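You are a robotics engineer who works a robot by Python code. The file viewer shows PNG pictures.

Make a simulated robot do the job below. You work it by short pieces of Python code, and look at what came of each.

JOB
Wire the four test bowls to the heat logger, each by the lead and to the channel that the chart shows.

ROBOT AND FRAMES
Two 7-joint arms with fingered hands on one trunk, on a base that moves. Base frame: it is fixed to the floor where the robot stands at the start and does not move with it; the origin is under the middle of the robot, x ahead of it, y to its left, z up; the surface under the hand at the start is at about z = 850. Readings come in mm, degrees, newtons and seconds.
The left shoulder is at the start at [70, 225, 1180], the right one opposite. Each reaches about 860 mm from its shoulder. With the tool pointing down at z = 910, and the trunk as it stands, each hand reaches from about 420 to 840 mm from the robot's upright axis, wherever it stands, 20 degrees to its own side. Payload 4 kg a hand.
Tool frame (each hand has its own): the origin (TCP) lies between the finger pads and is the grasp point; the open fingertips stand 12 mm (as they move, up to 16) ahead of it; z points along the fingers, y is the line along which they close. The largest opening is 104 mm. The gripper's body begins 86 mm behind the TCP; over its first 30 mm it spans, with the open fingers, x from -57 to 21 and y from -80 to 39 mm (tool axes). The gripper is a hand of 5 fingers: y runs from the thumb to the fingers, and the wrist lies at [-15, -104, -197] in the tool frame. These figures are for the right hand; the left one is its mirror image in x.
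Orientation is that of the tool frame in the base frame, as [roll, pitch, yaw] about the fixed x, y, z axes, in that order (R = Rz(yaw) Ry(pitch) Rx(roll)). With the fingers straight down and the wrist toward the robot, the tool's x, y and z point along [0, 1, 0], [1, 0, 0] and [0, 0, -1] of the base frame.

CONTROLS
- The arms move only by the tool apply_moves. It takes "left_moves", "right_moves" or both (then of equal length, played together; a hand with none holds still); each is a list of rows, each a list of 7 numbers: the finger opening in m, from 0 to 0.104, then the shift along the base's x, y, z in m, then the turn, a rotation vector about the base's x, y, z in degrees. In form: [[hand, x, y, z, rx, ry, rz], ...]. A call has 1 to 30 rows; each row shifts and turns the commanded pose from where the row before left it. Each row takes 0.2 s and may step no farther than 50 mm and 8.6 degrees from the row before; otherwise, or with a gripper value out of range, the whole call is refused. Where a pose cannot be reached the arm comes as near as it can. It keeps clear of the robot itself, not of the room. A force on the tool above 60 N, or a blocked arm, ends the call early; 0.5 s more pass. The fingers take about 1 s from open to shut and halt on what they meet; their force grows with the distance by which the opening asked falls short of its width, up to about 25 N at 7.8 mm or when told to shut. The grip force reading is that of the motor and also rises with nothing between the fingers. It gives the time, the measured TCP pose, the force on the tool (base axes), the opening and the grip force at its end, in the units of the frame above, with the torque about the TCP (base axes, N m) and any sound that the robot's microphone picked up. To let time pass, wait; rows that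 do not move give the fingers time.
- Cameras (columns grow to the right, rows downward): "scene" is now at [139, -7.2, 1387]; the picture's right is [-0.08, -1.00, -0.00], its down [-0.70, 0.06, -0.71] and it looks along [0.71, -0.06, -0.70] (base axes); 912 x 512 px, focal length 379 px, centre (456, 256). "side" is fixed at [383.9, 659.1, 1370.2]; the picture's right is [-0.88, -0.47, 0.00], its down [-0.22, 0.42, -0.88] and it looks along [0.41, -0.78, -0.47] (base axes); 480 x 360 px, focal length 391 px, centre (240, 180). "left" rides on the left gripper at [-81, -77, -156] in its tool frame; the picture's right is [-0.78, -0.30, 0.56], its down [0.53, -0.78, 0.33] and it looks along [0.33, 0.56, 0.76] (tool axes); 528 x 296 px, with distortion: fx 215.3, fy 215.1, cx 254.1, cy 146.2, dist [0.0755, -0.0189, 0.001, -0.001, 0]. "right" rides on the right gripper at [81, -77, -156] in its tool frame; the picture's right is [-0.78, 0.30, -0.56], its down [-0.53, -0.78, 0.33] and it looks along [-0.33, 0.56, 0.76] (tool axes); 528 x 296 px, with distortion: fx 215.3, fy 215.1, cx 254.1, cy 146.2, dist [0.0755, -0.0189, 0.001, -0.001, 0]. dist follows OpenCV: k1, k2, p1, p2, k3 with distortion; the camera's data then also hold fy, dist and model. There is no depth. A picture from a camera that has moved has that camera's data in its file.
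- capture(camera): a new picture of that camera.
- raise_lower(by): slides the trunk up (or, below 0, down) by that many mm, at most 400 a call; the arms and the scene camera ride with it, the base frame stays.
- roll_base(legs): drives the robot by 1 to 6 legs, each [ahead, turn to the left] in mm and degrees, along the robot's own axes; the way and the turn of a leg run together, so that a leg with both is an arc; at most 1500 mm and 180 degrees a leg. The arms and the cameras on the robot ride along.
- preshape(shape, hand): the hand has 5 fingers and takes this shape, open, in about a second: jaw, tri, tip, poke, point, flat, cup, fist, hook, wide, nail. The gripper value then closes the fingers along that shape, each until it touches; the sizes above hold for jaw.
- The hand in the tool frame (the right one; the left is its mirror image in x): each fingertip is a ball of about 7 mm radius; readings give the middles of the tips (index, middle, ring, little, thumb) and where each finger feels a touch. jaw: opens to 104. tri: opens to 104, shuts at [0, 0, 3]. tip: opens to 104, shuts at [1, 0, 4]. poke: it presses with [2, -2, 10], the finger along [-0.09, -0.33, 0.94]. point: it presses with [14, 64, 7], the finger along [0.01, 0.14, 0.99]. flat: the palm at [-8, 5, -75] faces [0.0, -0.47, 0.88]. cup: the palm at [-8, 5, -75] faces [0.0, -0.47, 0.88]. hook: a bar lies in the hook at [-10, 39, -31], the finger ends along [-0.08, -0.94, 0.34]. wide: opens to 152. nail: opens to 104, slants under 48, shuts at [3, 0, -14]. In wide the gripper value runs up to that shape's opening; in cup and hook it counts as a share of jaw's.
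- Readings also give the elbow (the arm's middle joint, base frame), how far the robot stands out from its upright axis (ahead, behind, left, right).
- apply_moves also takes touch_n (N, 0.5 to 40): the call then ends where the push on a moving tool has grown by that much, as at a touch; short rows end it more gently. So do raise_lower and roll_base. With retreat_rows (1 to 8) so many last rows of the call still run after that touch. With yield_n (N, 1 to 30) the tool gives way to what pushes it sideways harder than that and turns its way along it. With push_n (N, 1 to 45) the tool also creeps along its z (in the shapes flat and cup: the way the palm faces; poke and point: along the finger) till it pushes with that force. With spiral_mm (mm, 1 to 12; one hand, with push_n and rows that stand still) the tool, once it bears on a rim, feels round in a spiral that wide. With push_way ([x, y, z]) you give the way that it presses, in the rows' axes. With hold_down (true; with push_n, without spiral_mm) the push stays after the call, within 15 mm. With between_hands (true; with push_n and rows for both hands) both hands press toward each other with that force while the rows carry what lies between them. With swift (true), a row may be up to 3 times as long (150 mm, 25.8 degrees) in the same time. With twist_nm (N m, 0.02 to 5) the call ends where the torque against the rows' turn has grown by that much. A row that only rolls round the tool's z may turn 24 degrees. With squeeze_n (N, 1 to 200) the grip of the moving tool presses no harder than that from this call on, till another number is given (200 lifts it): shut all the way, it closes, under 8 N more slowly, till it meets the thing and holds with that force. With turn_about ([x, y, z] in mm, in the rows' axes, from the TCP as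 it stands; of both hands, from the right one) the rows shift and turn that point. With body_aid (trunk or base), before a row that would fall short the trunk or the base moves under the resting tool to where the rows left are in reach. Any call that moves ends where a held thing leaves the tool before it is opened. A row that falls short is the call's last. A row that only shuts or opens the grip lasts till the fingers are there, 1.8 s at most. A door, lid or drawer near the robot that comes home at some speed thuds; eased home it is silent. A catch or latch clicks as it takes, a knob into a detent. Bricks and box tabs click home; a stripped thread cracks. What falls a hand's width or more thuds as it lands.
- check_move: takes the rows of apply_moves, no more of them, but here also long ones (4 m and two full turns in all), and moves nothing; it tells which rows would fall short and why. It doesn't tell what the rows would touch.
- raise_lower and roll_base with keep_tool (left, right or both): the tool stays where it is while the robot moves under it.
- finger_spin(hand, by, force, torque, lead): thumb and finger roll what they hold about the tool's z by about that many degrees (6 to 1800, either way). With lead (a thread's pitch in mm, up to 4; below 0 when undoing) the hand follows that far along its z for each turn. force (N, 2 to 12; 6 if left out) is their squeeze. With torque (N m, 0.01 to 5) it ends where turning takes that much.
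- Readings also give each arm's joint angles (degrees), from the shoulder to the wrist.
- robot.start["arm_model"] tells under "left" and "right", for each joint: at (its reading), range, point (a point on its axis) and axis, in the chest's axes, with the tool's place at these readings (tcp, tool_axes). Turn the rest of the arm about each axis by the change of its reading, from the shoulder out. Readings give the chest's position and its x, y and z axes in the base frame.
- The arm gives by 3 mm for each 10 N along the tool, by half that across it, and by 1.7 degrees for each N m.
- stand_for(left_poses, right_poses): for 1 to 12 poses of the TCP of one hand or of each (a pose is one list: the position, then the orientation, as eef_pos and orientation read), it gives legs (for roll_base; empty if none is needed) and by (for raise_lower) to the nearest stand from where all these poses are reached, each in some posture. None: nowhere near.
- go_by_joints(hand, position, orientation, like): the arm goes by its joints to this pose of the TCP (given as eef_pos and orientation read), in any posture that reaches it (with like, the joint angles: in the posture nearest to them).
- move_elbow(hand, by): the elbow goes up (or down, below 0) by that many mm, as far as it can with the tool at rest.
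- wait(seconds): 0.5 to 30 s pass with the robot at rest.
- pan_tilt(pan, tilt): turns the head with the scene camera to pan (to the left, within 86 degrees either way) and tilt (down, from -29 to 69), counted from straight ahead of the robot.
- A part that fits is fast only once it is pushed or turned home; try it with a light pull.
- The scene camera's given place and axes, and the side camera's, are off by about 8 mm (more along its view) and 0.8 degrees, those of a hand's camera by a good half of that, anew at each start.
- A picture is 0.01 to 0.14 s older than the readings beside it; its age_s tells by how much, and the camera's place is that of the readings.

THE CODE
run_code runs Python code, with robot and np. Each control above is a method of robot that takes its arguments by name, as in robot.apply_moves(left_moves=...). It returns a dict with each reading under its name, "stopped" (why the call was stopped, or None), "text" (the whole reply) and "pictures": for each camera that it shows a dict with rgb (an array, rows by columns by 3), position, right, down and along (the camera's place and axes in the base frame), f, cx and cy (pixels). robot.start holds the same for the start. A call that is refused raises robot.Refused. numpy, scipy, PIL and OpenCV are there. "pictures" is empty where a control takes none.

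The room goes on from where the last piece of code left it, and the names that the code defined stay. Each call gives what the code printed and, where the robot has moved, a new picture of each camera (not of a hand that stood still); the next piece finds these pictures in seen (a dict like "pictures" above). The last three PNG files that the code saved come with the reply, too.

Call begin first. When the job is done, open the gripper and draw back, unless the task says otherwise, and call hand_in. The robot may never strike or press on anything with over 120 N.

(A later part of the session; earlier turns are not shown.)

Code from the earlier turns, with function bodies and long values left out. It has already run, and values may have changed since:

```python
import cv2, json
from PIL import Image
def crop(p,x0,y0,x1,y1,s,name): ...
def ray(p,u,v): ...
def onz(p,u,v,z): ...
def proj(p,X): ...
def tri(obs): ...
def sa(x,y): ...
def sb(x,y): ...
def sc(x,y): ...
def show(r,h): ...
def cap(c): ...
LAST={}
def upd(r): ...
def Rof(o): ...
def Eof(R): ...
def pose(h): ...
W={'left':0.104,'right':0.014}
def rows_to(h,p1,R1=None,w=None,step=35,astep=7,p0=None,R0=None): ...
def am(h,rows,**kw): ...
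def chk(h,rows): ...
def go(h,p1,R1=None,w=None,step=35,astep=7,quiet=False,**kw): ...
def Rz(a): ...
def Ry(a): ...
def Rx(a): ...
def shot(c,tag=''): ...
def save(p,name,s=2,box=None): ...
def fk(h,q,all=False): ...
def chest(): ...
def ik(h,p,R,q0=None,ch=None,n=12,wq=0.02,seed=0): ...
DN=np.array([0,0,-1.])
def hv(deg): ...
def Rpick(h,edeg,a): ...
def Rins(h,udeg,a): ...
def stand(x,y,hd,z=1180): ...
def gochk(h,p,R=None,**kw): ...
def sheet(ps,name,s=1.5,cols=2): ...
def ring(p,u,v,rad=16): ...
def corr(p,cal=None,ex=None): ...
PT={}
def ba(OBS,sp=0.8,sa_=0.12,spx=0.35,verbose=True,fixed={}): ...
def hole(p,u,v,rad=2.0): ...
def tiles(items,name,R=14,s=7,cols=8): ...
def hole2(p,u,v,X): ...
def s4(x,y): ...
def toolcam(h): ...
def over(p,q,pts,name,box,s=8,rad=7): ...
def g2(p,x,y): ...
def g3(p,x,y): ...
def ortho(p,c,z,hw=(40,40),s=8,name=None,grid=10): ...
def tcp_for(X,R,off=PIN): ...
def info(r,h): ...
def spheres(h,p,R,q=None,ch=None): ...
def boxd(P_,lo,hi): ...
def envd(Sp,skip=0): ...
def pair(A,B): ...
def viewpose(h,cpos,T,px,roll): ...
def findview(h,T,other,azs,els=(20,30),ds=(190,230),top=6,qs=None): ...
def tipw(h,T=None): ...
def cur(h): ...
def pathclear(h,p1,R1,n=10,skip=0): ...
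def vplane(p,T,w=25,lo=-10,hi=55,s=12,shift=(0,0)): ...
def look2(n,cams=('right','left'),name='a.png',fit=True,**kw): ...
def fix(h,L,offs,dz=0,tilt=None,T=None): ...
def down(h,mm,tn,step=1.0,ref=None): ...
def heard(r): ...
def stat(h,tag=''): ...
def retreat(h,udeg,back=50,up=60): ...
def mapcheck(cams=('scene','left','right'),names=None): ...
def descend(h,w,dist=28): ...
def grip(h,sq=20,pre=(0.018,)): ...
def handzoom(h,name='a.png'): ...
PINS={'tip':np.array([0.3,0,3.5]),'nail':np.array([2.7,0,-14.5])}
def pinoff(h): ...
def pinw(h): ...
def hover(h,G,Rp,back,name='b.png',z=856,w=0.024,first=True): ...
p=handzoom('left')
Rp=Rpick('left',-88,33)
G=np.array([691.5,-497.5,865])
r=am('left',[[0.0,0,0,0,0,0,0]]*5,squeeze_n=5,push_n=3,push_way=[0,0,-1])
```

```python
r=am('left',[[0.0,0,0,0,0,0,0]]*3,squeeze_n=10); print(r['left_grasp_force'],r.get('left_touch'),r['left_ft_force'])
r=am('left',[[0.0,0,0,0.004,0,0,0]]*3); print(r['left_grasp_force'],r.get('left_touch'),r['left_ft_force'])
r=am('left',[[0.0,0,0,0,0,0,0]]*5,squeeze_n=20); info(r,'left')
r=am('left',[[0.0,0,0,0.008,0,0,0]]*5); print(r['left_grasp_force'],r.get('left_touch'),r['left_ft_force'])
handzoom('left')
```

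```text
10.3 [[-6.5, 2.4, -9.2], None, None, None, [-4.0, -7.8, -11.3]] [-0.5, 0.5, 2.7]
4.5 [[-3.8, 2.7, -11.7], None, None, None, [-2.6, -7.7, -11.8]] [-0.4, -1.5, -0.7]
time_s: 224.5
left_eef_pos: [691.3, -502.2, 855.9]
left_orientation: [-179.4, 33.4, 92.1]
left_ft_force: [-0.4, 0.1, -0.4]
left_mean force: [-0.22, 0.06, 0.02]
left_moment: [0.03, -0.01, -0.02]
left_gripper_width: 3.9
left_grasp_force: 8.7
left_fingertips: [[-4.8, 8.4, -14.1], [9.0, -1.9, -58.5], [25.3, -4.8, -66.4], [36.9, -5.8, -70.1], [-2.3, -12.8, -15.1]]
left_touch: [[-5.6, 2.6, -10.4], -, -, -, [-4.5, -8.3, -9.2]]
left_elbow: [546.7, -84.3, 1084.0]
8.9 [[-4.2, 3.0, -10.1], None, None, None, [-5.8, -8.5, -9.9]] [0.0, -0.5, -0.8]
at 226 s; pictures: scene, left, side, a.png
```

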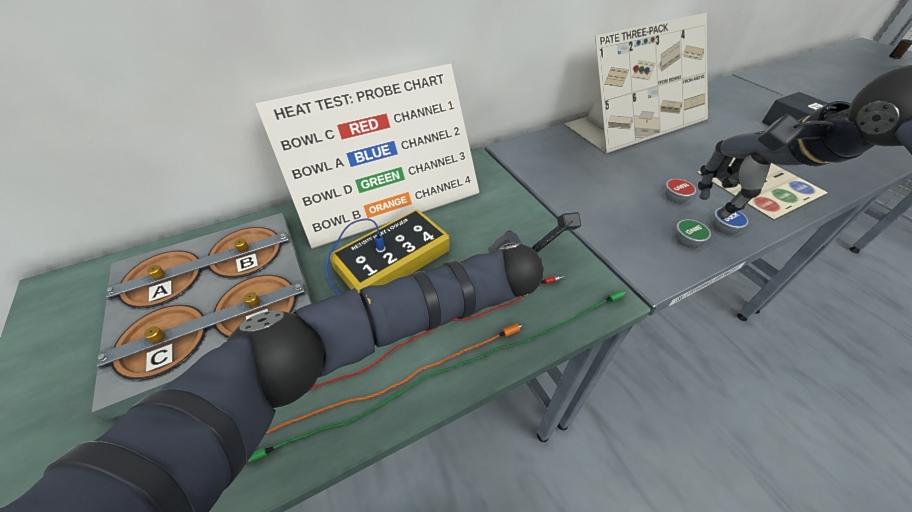

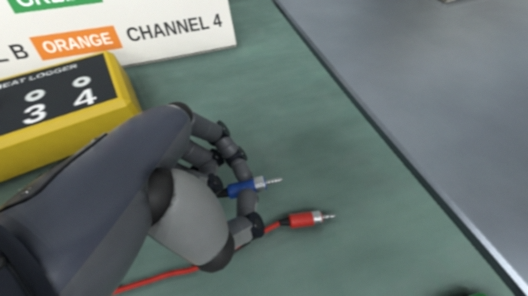

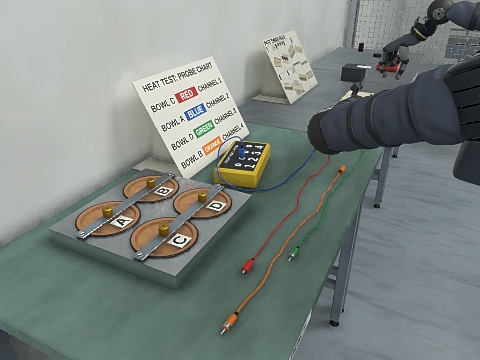

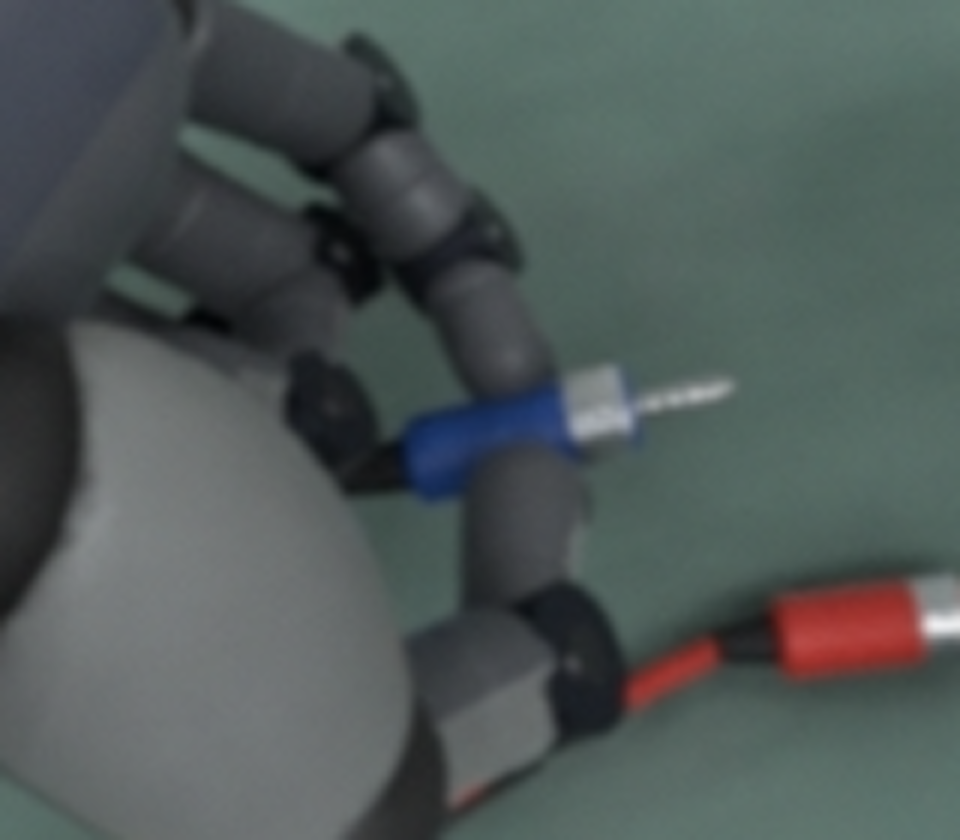

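```python
p0,R0=pose('left')
go('left',p0+[0,40,70],R0,step=15)
Ri=Rins('left',45,33)
print(pathclear('left',[730,-230,1040],Ri))
gochk('left',[730,-230,1040],Ri,step=18,astep=5)
print(LAST['left_grasp_force'],LAST.get('left_touch')); handzoom('left')
```

```text
left at [ 688.7 -461.7  965.2] err 2.3 mm 0.1 deg F [-0.1, 0.3, 0.5] w 3.9 J [68.0, -5.1, -86.1, 77.1, 23.1, -70.4, 118.0]
((104, 'logger'), 158)
left at [ 733.9 -228.7 1040.6] err 4.2 mm 0.4 deg F [-1.0, -0.2, -0.6] w 3.8 J [98.9, 2.9, -112.4, 102.2, 38.3, -100.7, 53.6]
8.7 [[-5.2, 2.7, -8.7], None, None, None, [-5.0, -8.2, -10.4]]
at 232 s; pictures: scene, left, side, a.png
```

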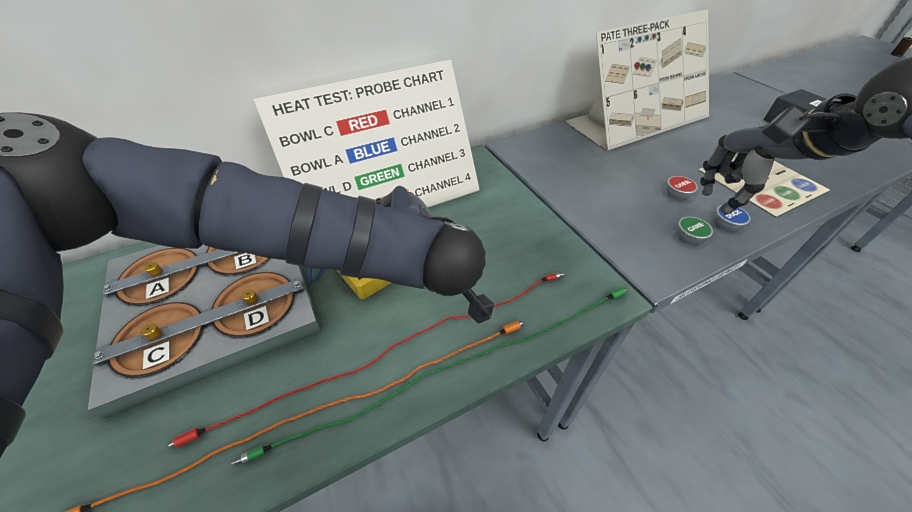

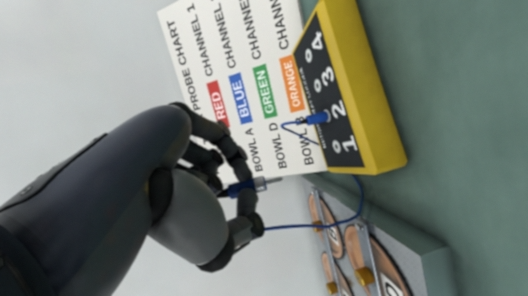

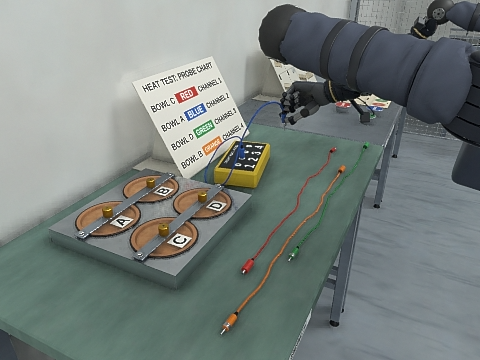

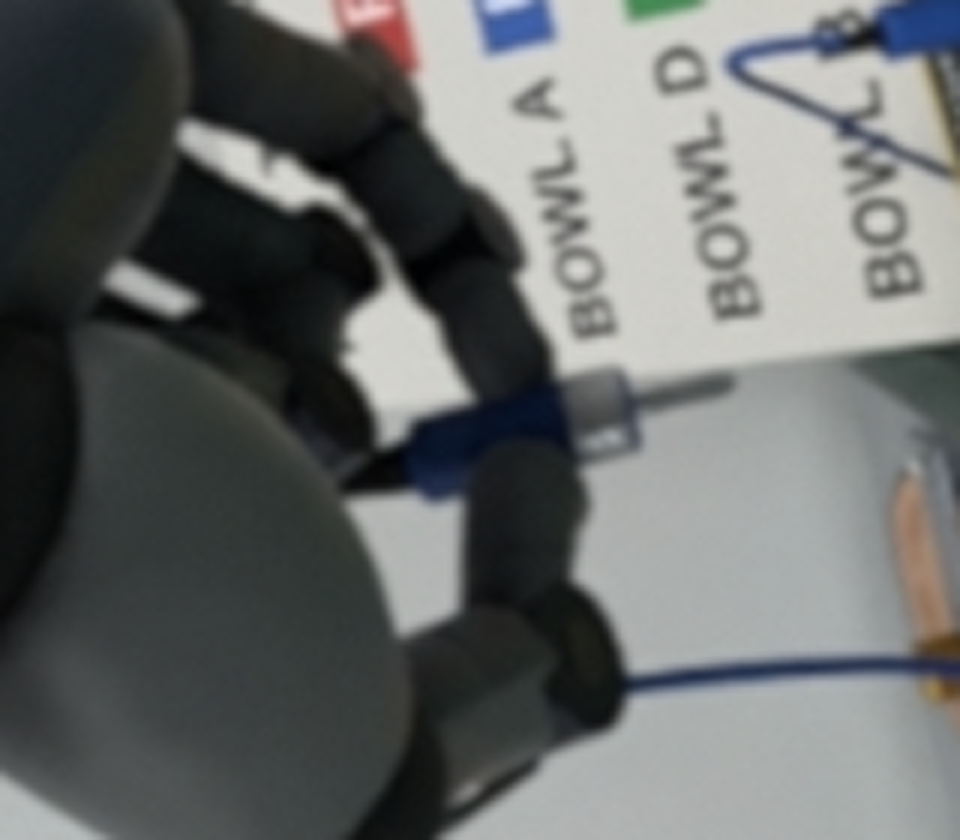

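```python
go('right',[560,-640,1100],pose('right')[1])
r=upd(robot.roll_base(legs=[[0,26],[70,0]])); print(r['stopped'],r['robot x, y, heading'],r['left_eef_pos'],r['right_eef_pos'],r.get('left_touch'),r['stands out'])
TIP=np.array([-4.5,-2.5,-10.5])+np.array([-np.cos(np.radians(33)),0,np.sin(np.radians(33))])*28.5
for u in (40,20,0):
    Ri=Rins('left',u,33); Pt=tcp_for(PT['A']+[0,0,-12],Ri,TIP)
    q=ik('left',Pt,Ri,np.array(LAST['left_joint angles']))[0]; oth=spheres('left',Pt,Ri,q[2]); print(u,q,envd(oth,1),oth[9])
    if u!=40: V=findview('right',PT['A']+[0,0,10],oth,[-90,-105,-120],ds=(220,260,300),top=3)
```

```text
right at [ 561.1 -639.7 1099.2] err 1.4 mm 0.0 deg F [0.2, 0.9, -0.1] w 27.8 J [86.3, 85.6, -75.1, 111.9, 77.5, -67.2, 27.2]
None [263.8, -87.2, 10.6] [804.7, 34.5, 1038.4] [832.7, -408.7, 1097.9] [[-4.6, 3.2, -8.5], None, None, None, [-5.5, -7.4, -9.9]] [587.0, 270.0, 308.0, 618.0]
40 (np.float64(0.0), 46, array([ 66.,  23., -84.,  71.,   9., -38.,   4.]), array([ 553.,  304., 1110.])) (24, 'tray') [792.1   94.49 948.71  30.  ]
20 (np.float64(0.0), 51, array([ 72.,  28., -94.,  69.,  33., -13., -19.]), array([ 548.,  332., 1144.])) (24, 'tray') [786.26 161.9  948.71  30.  ]
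0 (-120, 20, 220, (58, 150), 30) [1040.   72. 1043.] [118.  30. 144.] 37 [ 65.  14. -72.  47.  18.  24.  17.] (77, 'tray') 61
1 (-120, 30, 220, (58, 150), 30) [1050.   90. 1047.] [129.  30. 150.] 34 [ 75.  11. -88.  43.  18.  19.  30.] (71, 'wall') 63
2 (-105, 20, 260, (108, 60), 0) [1056.   47. 1049.] [134.  52. 162.] 38 [ 72.  15. -75.  42. -16.  30.  32.] (65, 'wall') 76
201 candidates
0 (np.float64(0.0), 51, array([ 71.,  28., -89.,  57., -40.,  23.,  43.]), array([ 548.,  329., 1137.])) (24, 'tray') [803.84 227.23 948.71  30.  ]
0 (-120, 20, 220, (58, 150), 30) [1040.   72. 1043.] [118.  30. 144.] 37 [ 65.  14. -72.  47.  18.  24.  17.] (77, 'tray') 72
1 (-120, 30, 220, (58, 150), 30) [1050.   90. 1047.] [129.  30. 150.] 34 [ 75.  11. -88.  43.  18.  19.  30.] (71, 'wall') 75
2 (-120, 30, 220, (108, 60), 0) [1057.   80. 1040.] [150.  51. 159.] 35 [  84.   12. -102.   51.   -8.    1.   48.] (64, 'wall') 64
236 candidates
at 237 s; pictures: scene, right, left, side
```

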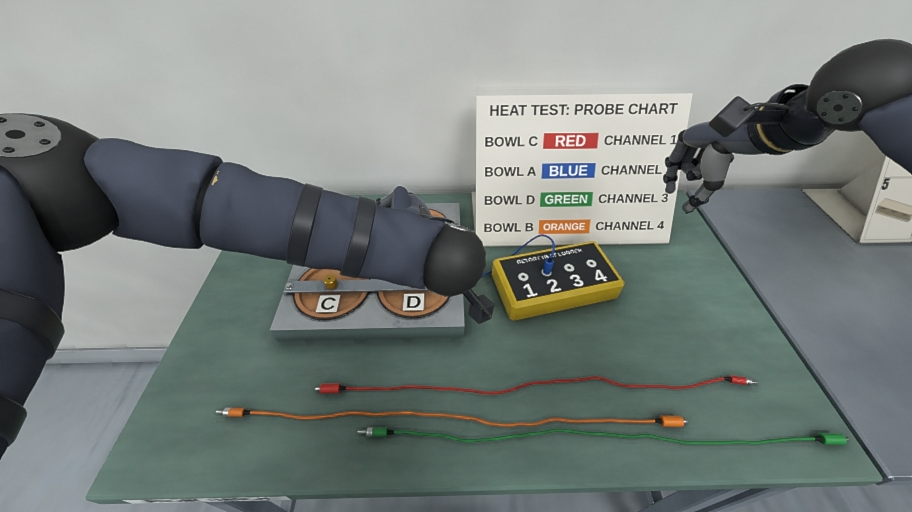

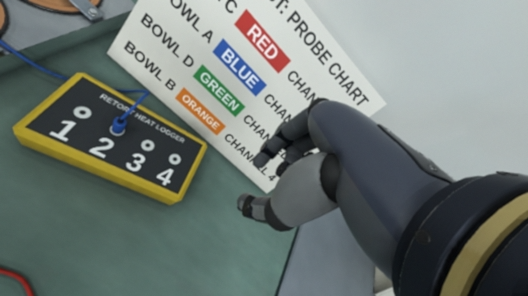

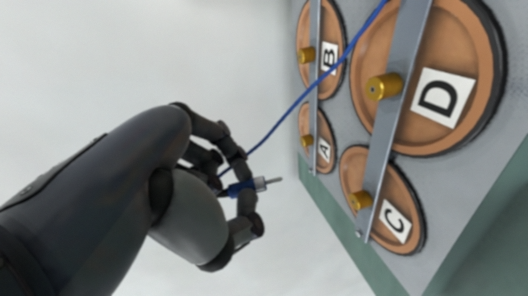

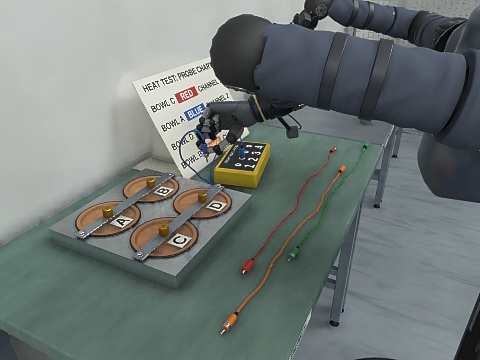

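```python
U=10; Ri=Rins('left',U,33)
gochk('left',tcp_for(PT['A']+[-40,-20,70],Ri,TIP),Ri,step=18,astep=5); print(LAST.get('left_touch'))
gochk('left',tcp_for(PT['A']+[0,0,30],Ri,TIP),Ri,step=12); print(LAST.get('left_touch'),LAST['left_elbow'])
pv,Rv,_=V[0]
P1=np.array([900,-130,1130.])
print(pathclear('right',P1,Rv),chk('right',rows_to('right',P1,Rv))['text'])
```

```text
left at [ 951.5  123.5 1011.1] err 0.8 mm 0.3 deg F [0.0, -0.4, 0.6] w 3.4 J [97.5, 31.8, -121.5, 83.9, 3.7, -4.6, 30.3]
[[-3.3, 2.7, -9.2], None, None, None, [-3.2, -7.5, -9.6]]
left at [989.5 145.  971.7] err 2.5 mm 0.4 deg F [-0.9, -0.4, -0.1] w 2.9 J [88.5, 28.0, -116.2, 68.7, 1.4, 3.2, 27.9]
[[-4.4, 2.2, -10.2], None, None, None, [-4.9, -8.6, -9.7]] [558.5, 336.3, 1223.5]
((169, 'logger'), 210) every row is in reach
right fingertips at the last pose, as now bent (base frame): [[900.0, -114.0, 1144.0], [873.0, -164.0, 1150.0], [878.0, -180.0, 1159.0], [882.0, -189.0, 1166.0], [903.0, -142.0, 1111.0]]
at 242 s; pictures: scene, right, left, side
```

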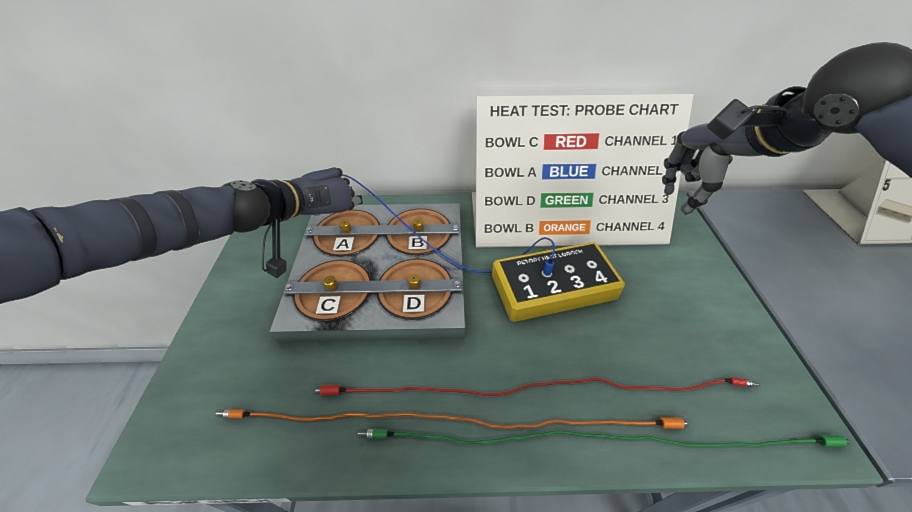

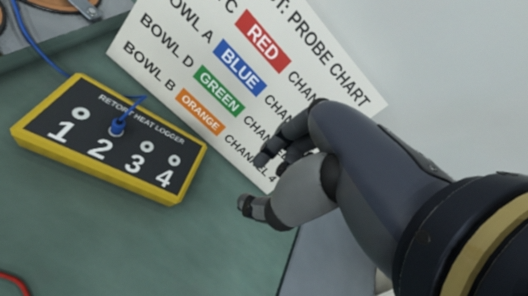

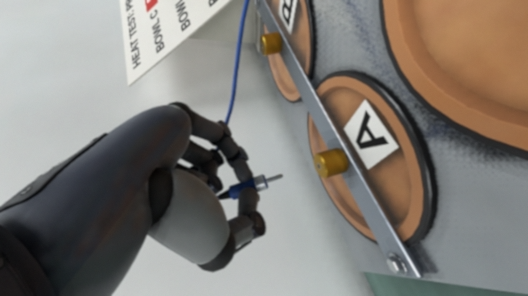

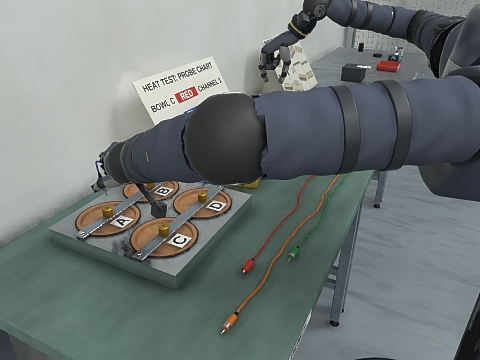

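```python
go('right',P1,Rv)
P2=pv+np.array([-15,-30,20])
print(pathclear('right',P2,Rv))
gochk('right',P2,Rv,step=20)
L=look2('A',cams=('left','right'),hi=85,s=10)
```

```text
right at [ 899.9 -131.  1130.1] err 1.0 mm 0.2 deg F [-0.1, 0.0, 0.5] w 27.8 J [47.1, 59.1, -53.0, 105.6, 2.4, 10.1, 38.2]
((96, 'wall'), 64)
right at [1024.5   44.  1063.9] err 2.1 mm 0.4 deg F [-0.5, 0.0, 0.4] w 27.8 J [59.7, 19.8, -61.0, 58.4, -4.1, 19.1, 31.4]
left shift px [0. 0.] right [-0.25 -0.97 -0.  ]
right shift px [0. 0.] right [ 0.87 -0.49  0.  ]
at 248 s; pictures: scene, right, side, a.png
```

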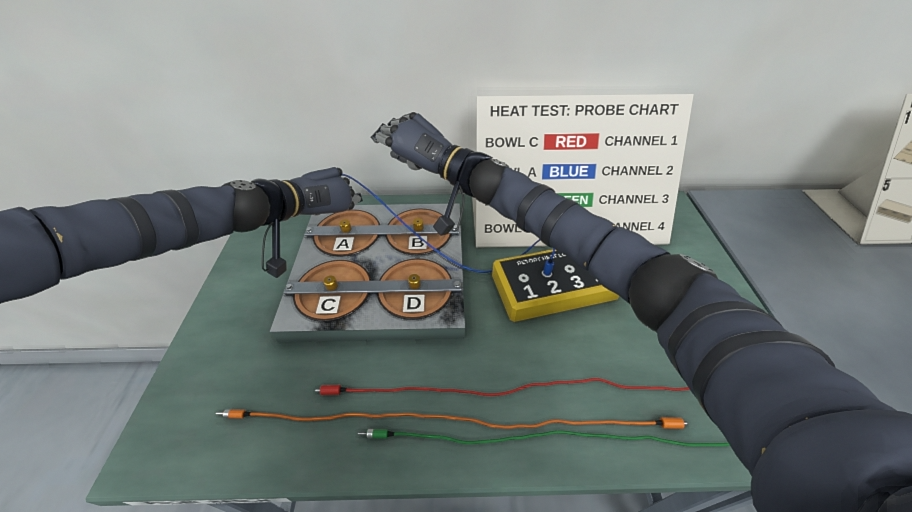

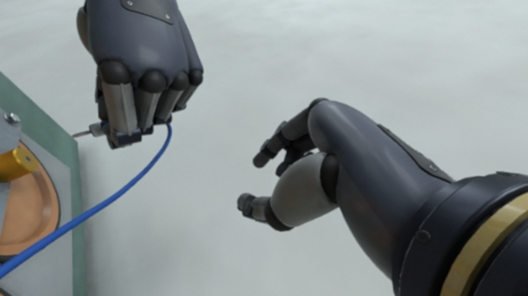

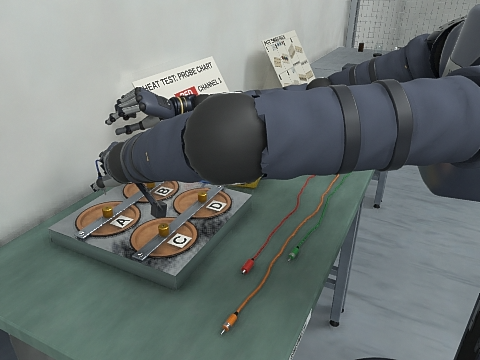

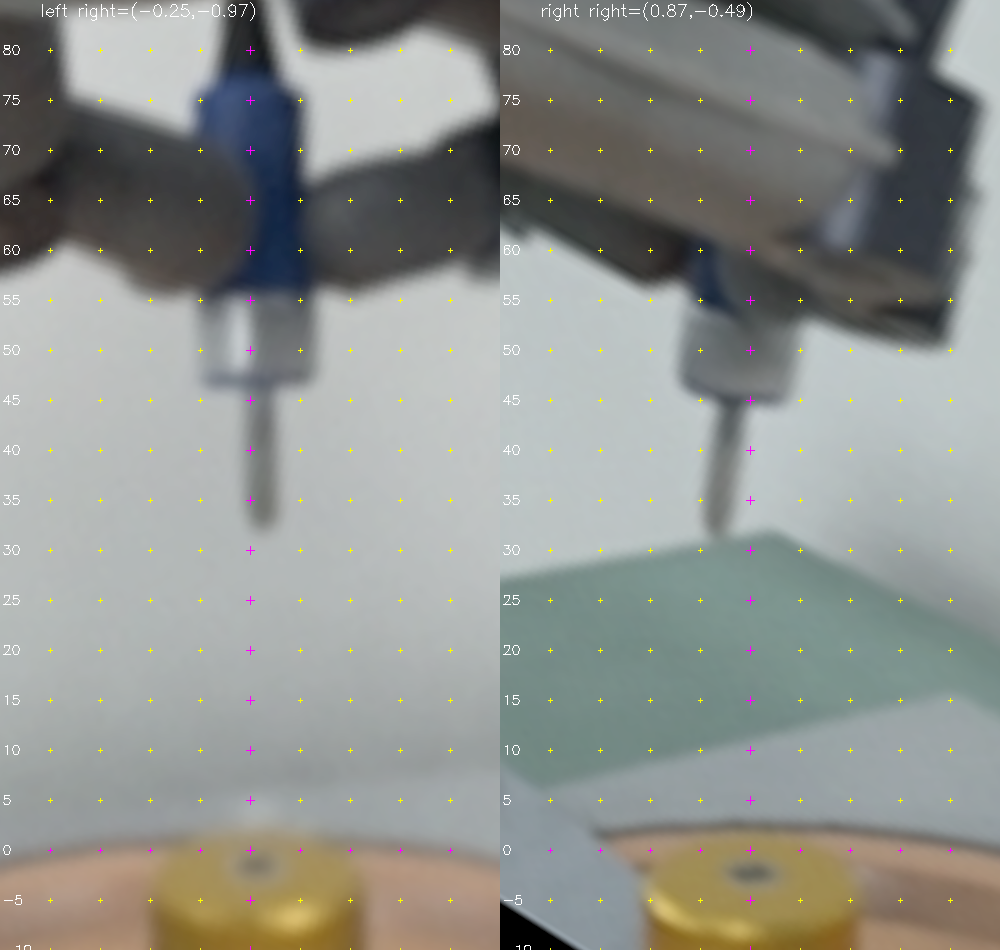

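```python
def measure(h,L,n,offs,tilt,z):
    global TIP,AX
    A=np.array([L[c][1][:2] for c in offs]); d=np.linalg.solve(A,np.array(list(offs.values()),float)); t=np.linalg.solve(A,np.tan(np.radians([tilt[c] for c in offs])))
    p,R=pose(h); TIP=R.T@(PT[n]+np.r_[d,z]-p); ax=-np.r_[t,1]; AX=R.T@ax/np.linalg.norm(ax)
    print('TIP',TIP,'AX',AX,'a',np.degrees(np.arcsin(AX[2])))
def Rvert(udeg):
    zz=np.array([0,0,1.]); b=zz-AX*(zz@AX); b/=np.linalg.norm(b); u=hv(udeg)
    return np.c_[DN,u,np.cross(DN,u)]@np.c_[AX,b,np.cross(AX,b)].T
def gotip(h,X,R1,step=8,astep=3,**kw):
    p,R0=pose(h); t0=p+R0@TIP
    rows=rows_to(h,X,R1,None,step,astep,p0=t0)
    r=None
    for i in range(0,len(rows),30):
        r=am(h,rows[i:i+30],turn_about=list(map(float,pose(h)[1]@TIP)),**kw)
        if r['stopped']: break
    print('tip err',tipw(h)-X,'touch',r.get(h+'_touch'),'gf',r[h+'_grasp_force'],'J',r[h+'_joint angles']); return r
measure('left',L,'A',{'left':1.3,'right':-3.5},{'left':-2,'right':7.5},31.5)
U=-20; Ri=Rvert(U); Pt=tcp_for(PT['A']+[0,0,-16],Ri,TIP)
q=ik('left',Pt,Ri,np.array(LAST['left_joint angles']))[0]; oth=spheres('left',Pt,Ri,q[2]); print(q,envd(oth,1),oth[9],pair(oth,cur('right')))
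```

```text
TIP [-29.97  -2.37   2.79] AX [-0.91 -0.03  0.42] a 24.8075402914827
(np.float64(0.0), 27, array([ 66.,  18., -76.,  29., -28.,  56.,   9.]), array([ 566.,  280., 1115.])) (22, 'tray') [839.02 281.98 917.03  30.  ] 108
at 248 s; pictures: none, as the robot has not moved
```

```python
gotip('left',PT['A']+[0,0,30],Ri)
gotip('left',PT['A']+[0,0,7],Ri)
go('right',P2+[0,0,-20],Rv,step=10)
L=look2('A',cams=('left','right'),fit=False)
```

```text
tip err [0.8  0.32 0.16] touch [[-0.9, 3.5, -8.9], None, None, None, [-2.0, -7.8, -10.6]] gf 8.5 J [77.1, 23.2, -100.5, 39.5, -4.0, 50.3, 7.2]
tip err [-0.1  -1.18  1.76] touch [[-0.8, 2.6, -8.2], None, None, None, [-2.0, -7.7, -10.2]] gf 9.2 J [74.6, 21.2, -99.6, 35.5, -3.9, 51.8, 5.1]
right at [1025.1   42.8 1043. ] err 0.8 mm 0.7 deg F [0.3, 0.0, 0.0] w 27.8 J [57.9, 18.7, -59.8, 55.6, -4.0, 22.2, 30.0]
left shift px [0. 0.] right [-0.69 -0.72 -0.  ]
right shift px [0. 0.] right [ 0.88 -0.48  0.  ]
at 253 s; pictures: scene, right, left, side, a.png
```

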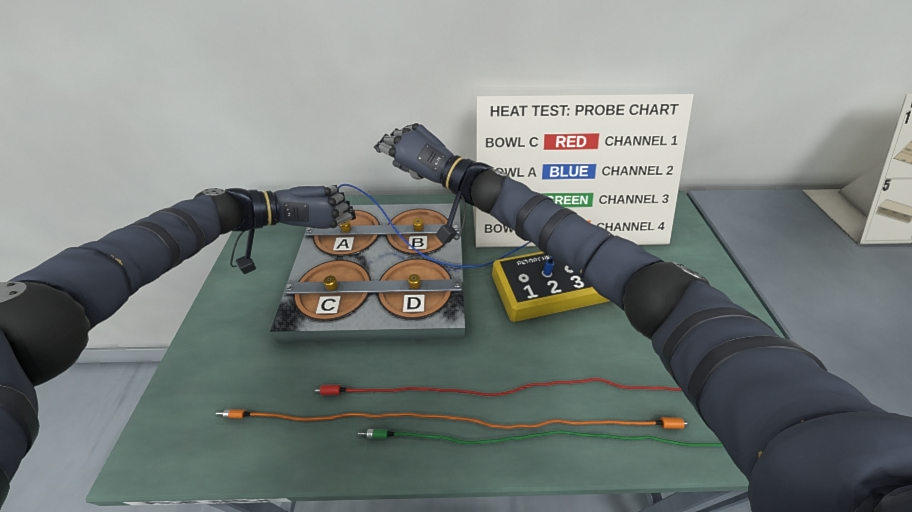

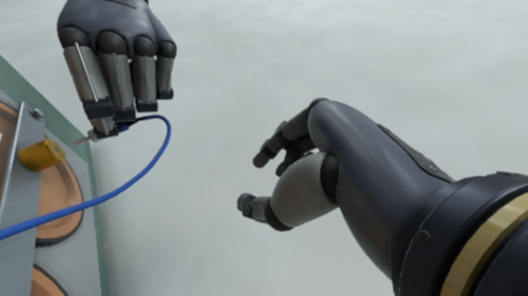

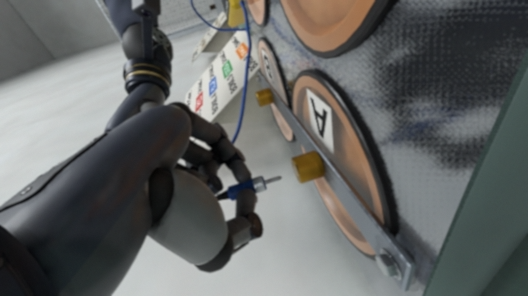

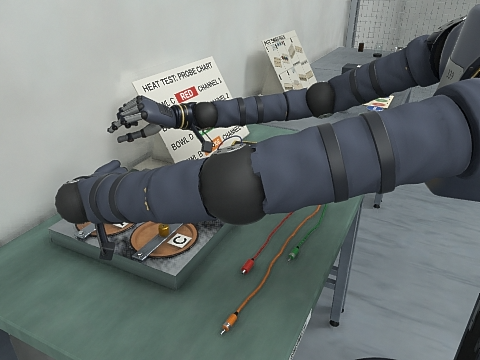

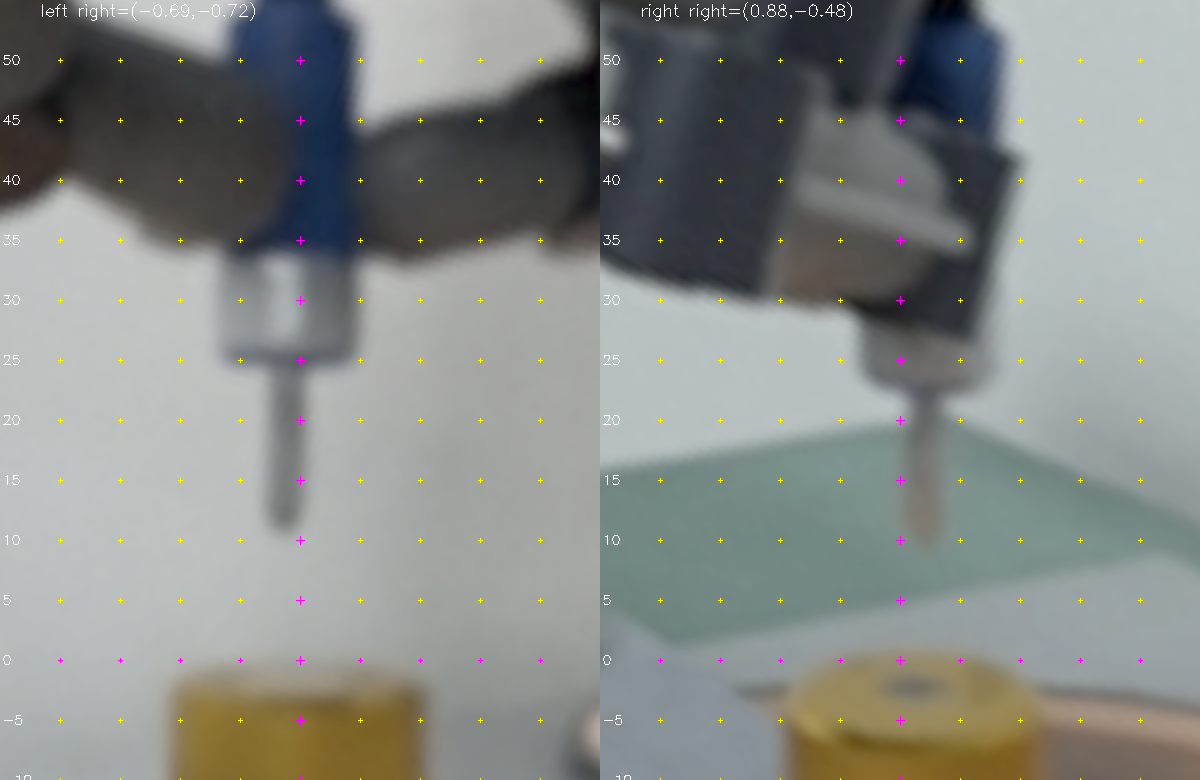

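```python
fix('left',L,{'left':-1.3,'right':0.7},tilt={'left':1,'right':1.5})
am('left',[[0,0,0,-0.003,0,0,0]]*3)
L=look2('A',cams=('left','right'),fit=False,hi=45); print(LAST.get('left_touch'))
```

```text
shift [-1.17 -0.67] turn [-1.98590563303823, -0.6161684460748151, -0.0]
left shift px [0. 0.] right [-0.69 -0.73 -0.  ]
right shift px [0. 0.] right [ 0.87 -0.49  0.  ]
[[-0.7, 3.0, -8.5], None, None, None, [-1.2, -8.8, -10.2]]
at 255 s; pictures: scene, left, side, a.png
```

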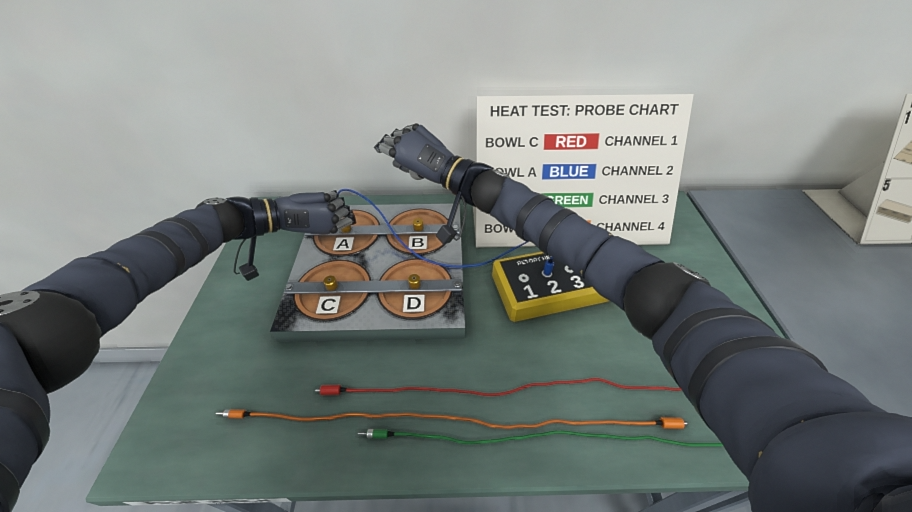

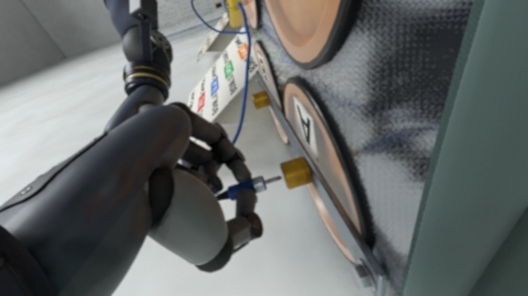

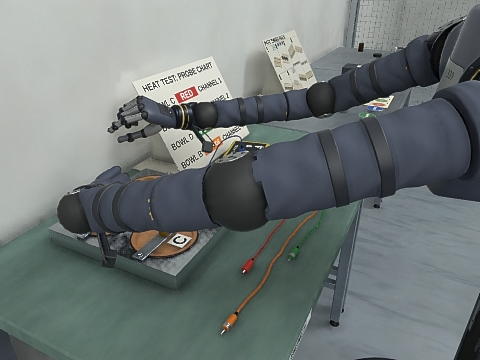

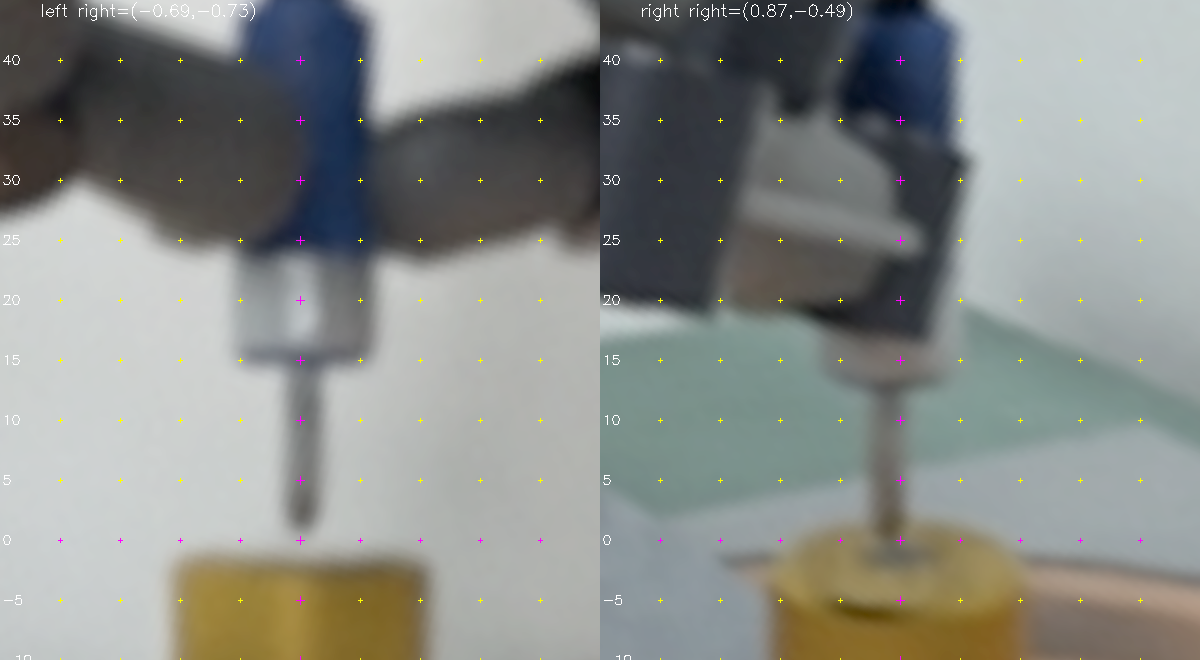

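```python
fix('left',L,{'left':0.05,'right':-0.8})
r=down('left',12,3,ref='A')
L=look2('A',cams=('left','right'),fit=False,hi=45)
```

```text
shift [ 0.62 -0.52] turn [0, 0, 0]
STOP stopped in row 10 (left hand): the force on the tool changed by as much as was asked; the commanded pose now lies on the row's line, as far along as the tool got
tip [-1.91 -1.03 -8.87] F [-0.23, 0.19, -0.01] M [-0.01, 0.0, -0.01] w 2.9 9.1 touch [[-4.1, 2.9, -8.9], None, None, None, [-1.7, -8.2, -9.5]] []
left shift px [0. 0.] right [-0.69 -0.73 -0.  ]
right shift px [0. 0.] right [ 0.87 -0.49  0.  ]
at 260 s; pictures: scene, left, side, a.png
```

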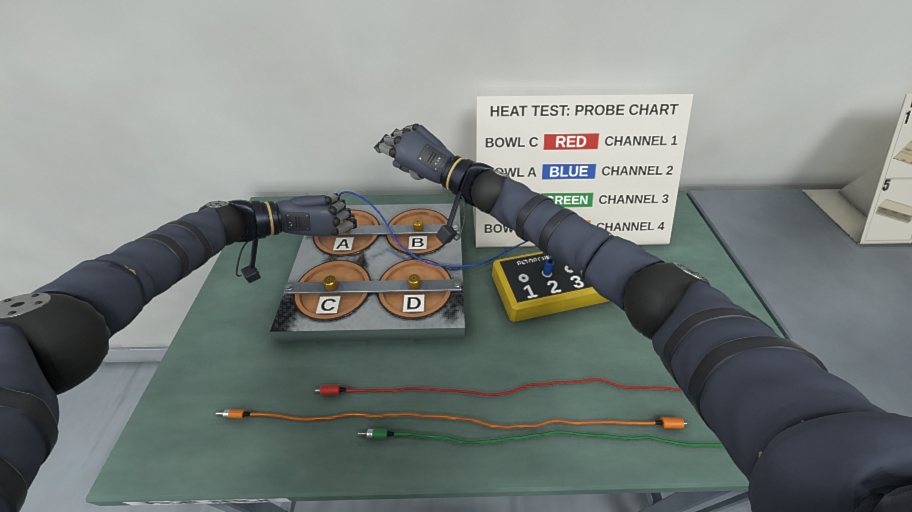

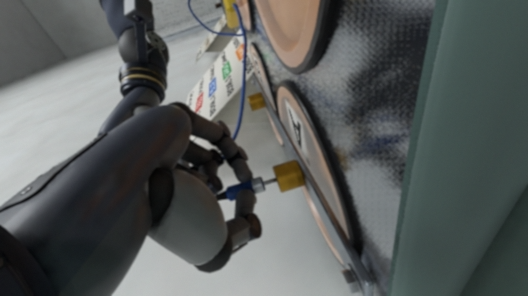

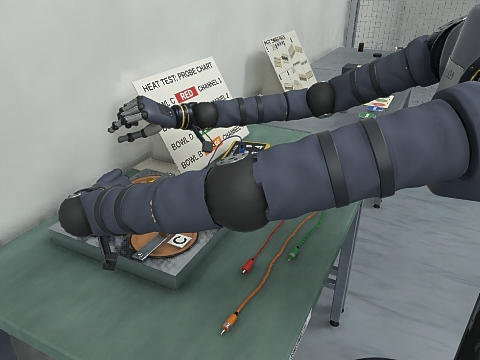

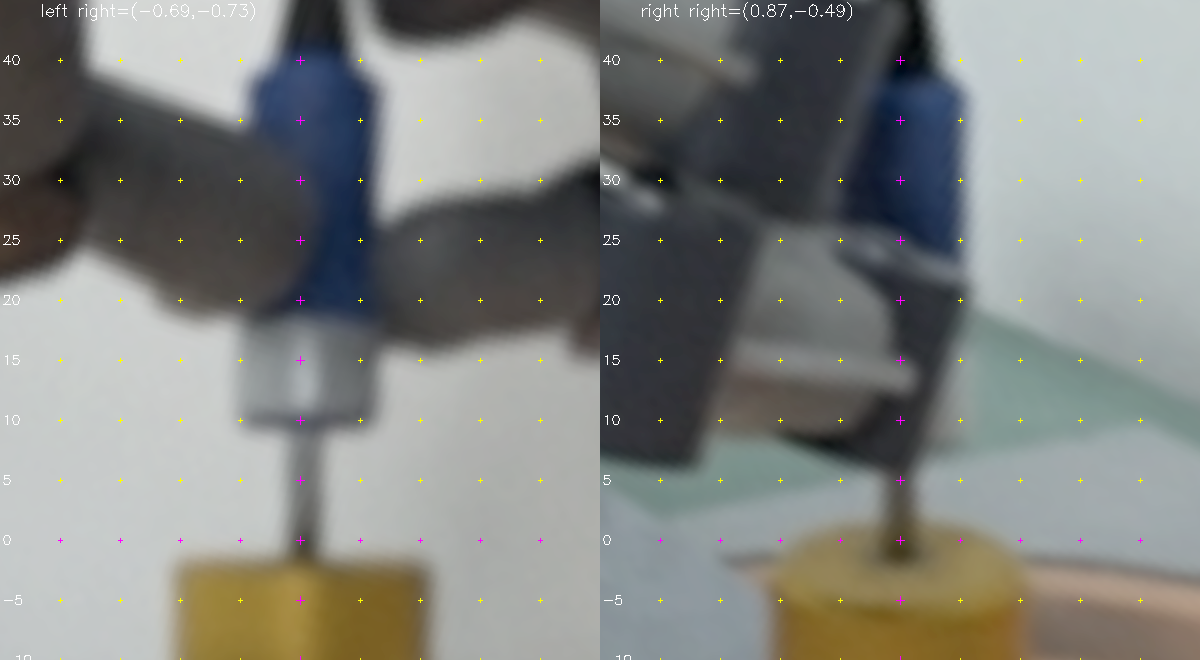

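```python
def push(h,n,ref,stepmm=1.5,fmax=13):
    for i in range(n):
        r=am(h,[[W[h],0,0,-stepmm/2000,0,0,0]]*2); r2=upd(robot.wait(seconds=0.5)); s=heard(r)+heard(r2)
        print('tip',(tipw(h)-PT[ref]).round(1),'F',r2.get(h+'_mean force'),'w',r2[h+'_gripper_width'],r2[h+'_grasp_force'],[t for t in (r2.get(h+'_touch') or []) if t],s)
        if s or r['stopped'] or r2[h+'_mean force'][2]>fmax: break
push('left',3,'A')
L=look2('A',cams=('left','right'),fit=False,hi=45)
```

```text
tip [ -2.2  -2.7 -10. ] F [0.29, 0.13, 2.67] w 3.0 20.6 [[-3.5, 3.3, -8.1], [-1.8, -8.3, -8.8]] []
tip [ -1.    0.1 -11.3] F [-0.09, 0.12, 2.49] w 3.0 20.0 [[-3.2, 2.8, -7.4], [-2.5, -7.2, -9.1]] []
tip [ -1.4  -2.1 -12.2] F [1.19, 0.1, 3.91] w 3.0 20.6 [[-3.0, 3.2, -7.3], [-2.7, -8.3, -8.6]] []
left shift px [0. 0.] right [-0.68 -0.73 -0.  ]
right shift px [0. 0.] right [ 0.87 -0.49  0.  ]
at 264 s; pictures: scene, left, side, a.png
```

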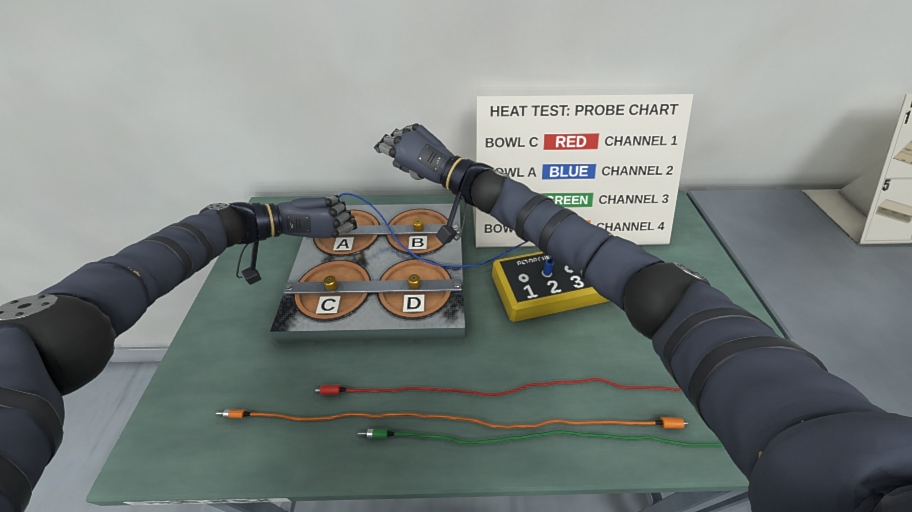

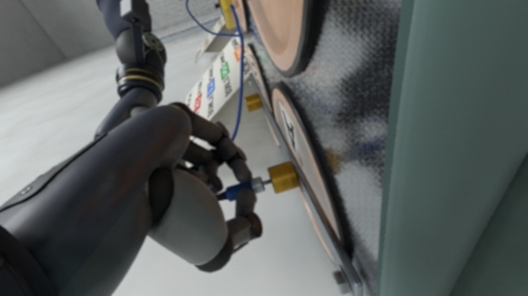

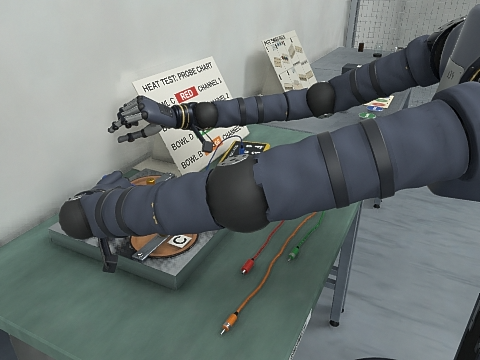

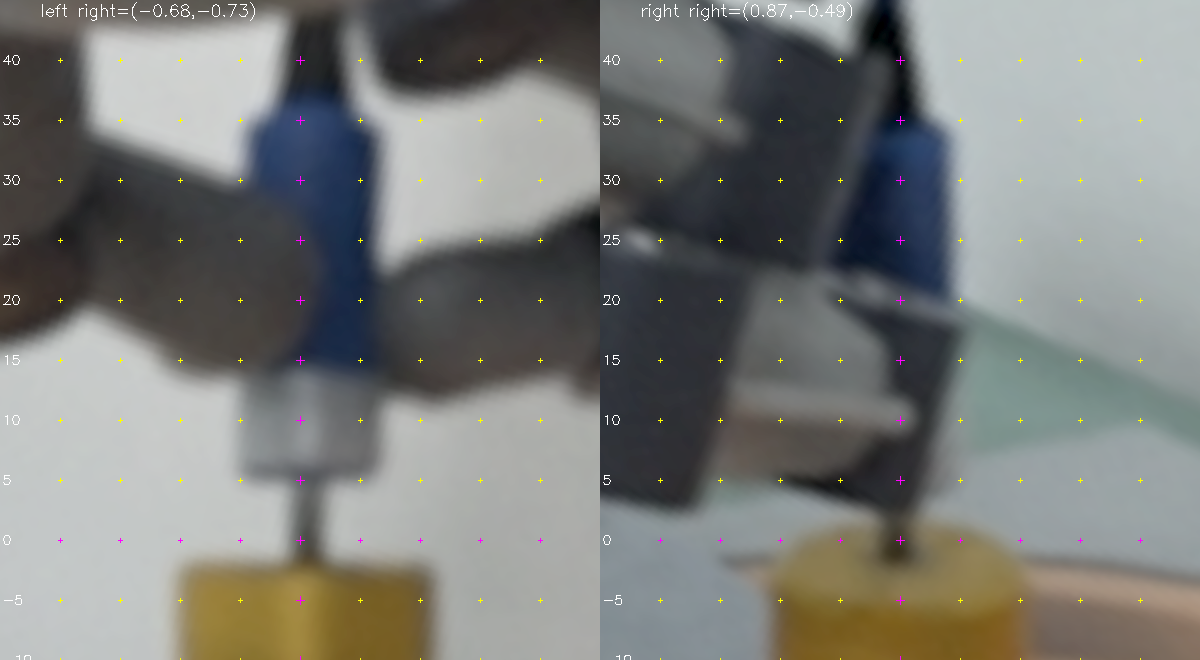

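```python
push('left',8,'A')
L=look2('A',cams=('left','right'),fit=False,hi=45)
```

```text
tip [ -1.2  -1.1 -12.5] F [0.32, -0.13, 4.53] w 3.0 19.9 [[-2.9, 2.1, -8.4], [-1.5, -8.1, -9.0]] []
tip [ -0.2   1.1 -13.6] F [0.21, -0.34, 7.28] w 3.1 19.9 [[-3.3, 3.0, -8.3], [-1.0, -8.1, -8.8]] []
tip [ -0.8  -1.4 -14.3] F [0.26, -0.3, 7.87] w 3.3 20.2 [[-3.2, 3.5, -8.4], [-2.1, -7.6, -9.0]] []
tip [ -1.1  -1.4 -14.4] F [1.34, 0.28, 8.99] w 3.3 19.8 [[-2.8, 2.9, -8.9], [-1.6, -7.6, -8.5]] []
tip [  0.7  -0.9 -15.2] F [0.72, 0.27, 10.26] w 3.4 20.3 [[-2.8, 3.2, -8.9], [-3.4, -7.9, -9.0]] []
tip [ -1.1   0.5 -19.2] F [-0.04, 0.53, 7.82] w 3.3 19.9 [[-1.0, 2.6, -8.9], [-1.0, -7.7, -8.9]] ['heard: snap']
left shift px [0. 0.] right [-0.69 -0.72 -0.  ]
right shift px [0. 0.] right [ 0.87 -0.49  0.  ]
at 271 s; pictures: scene, left, side, a.png
```

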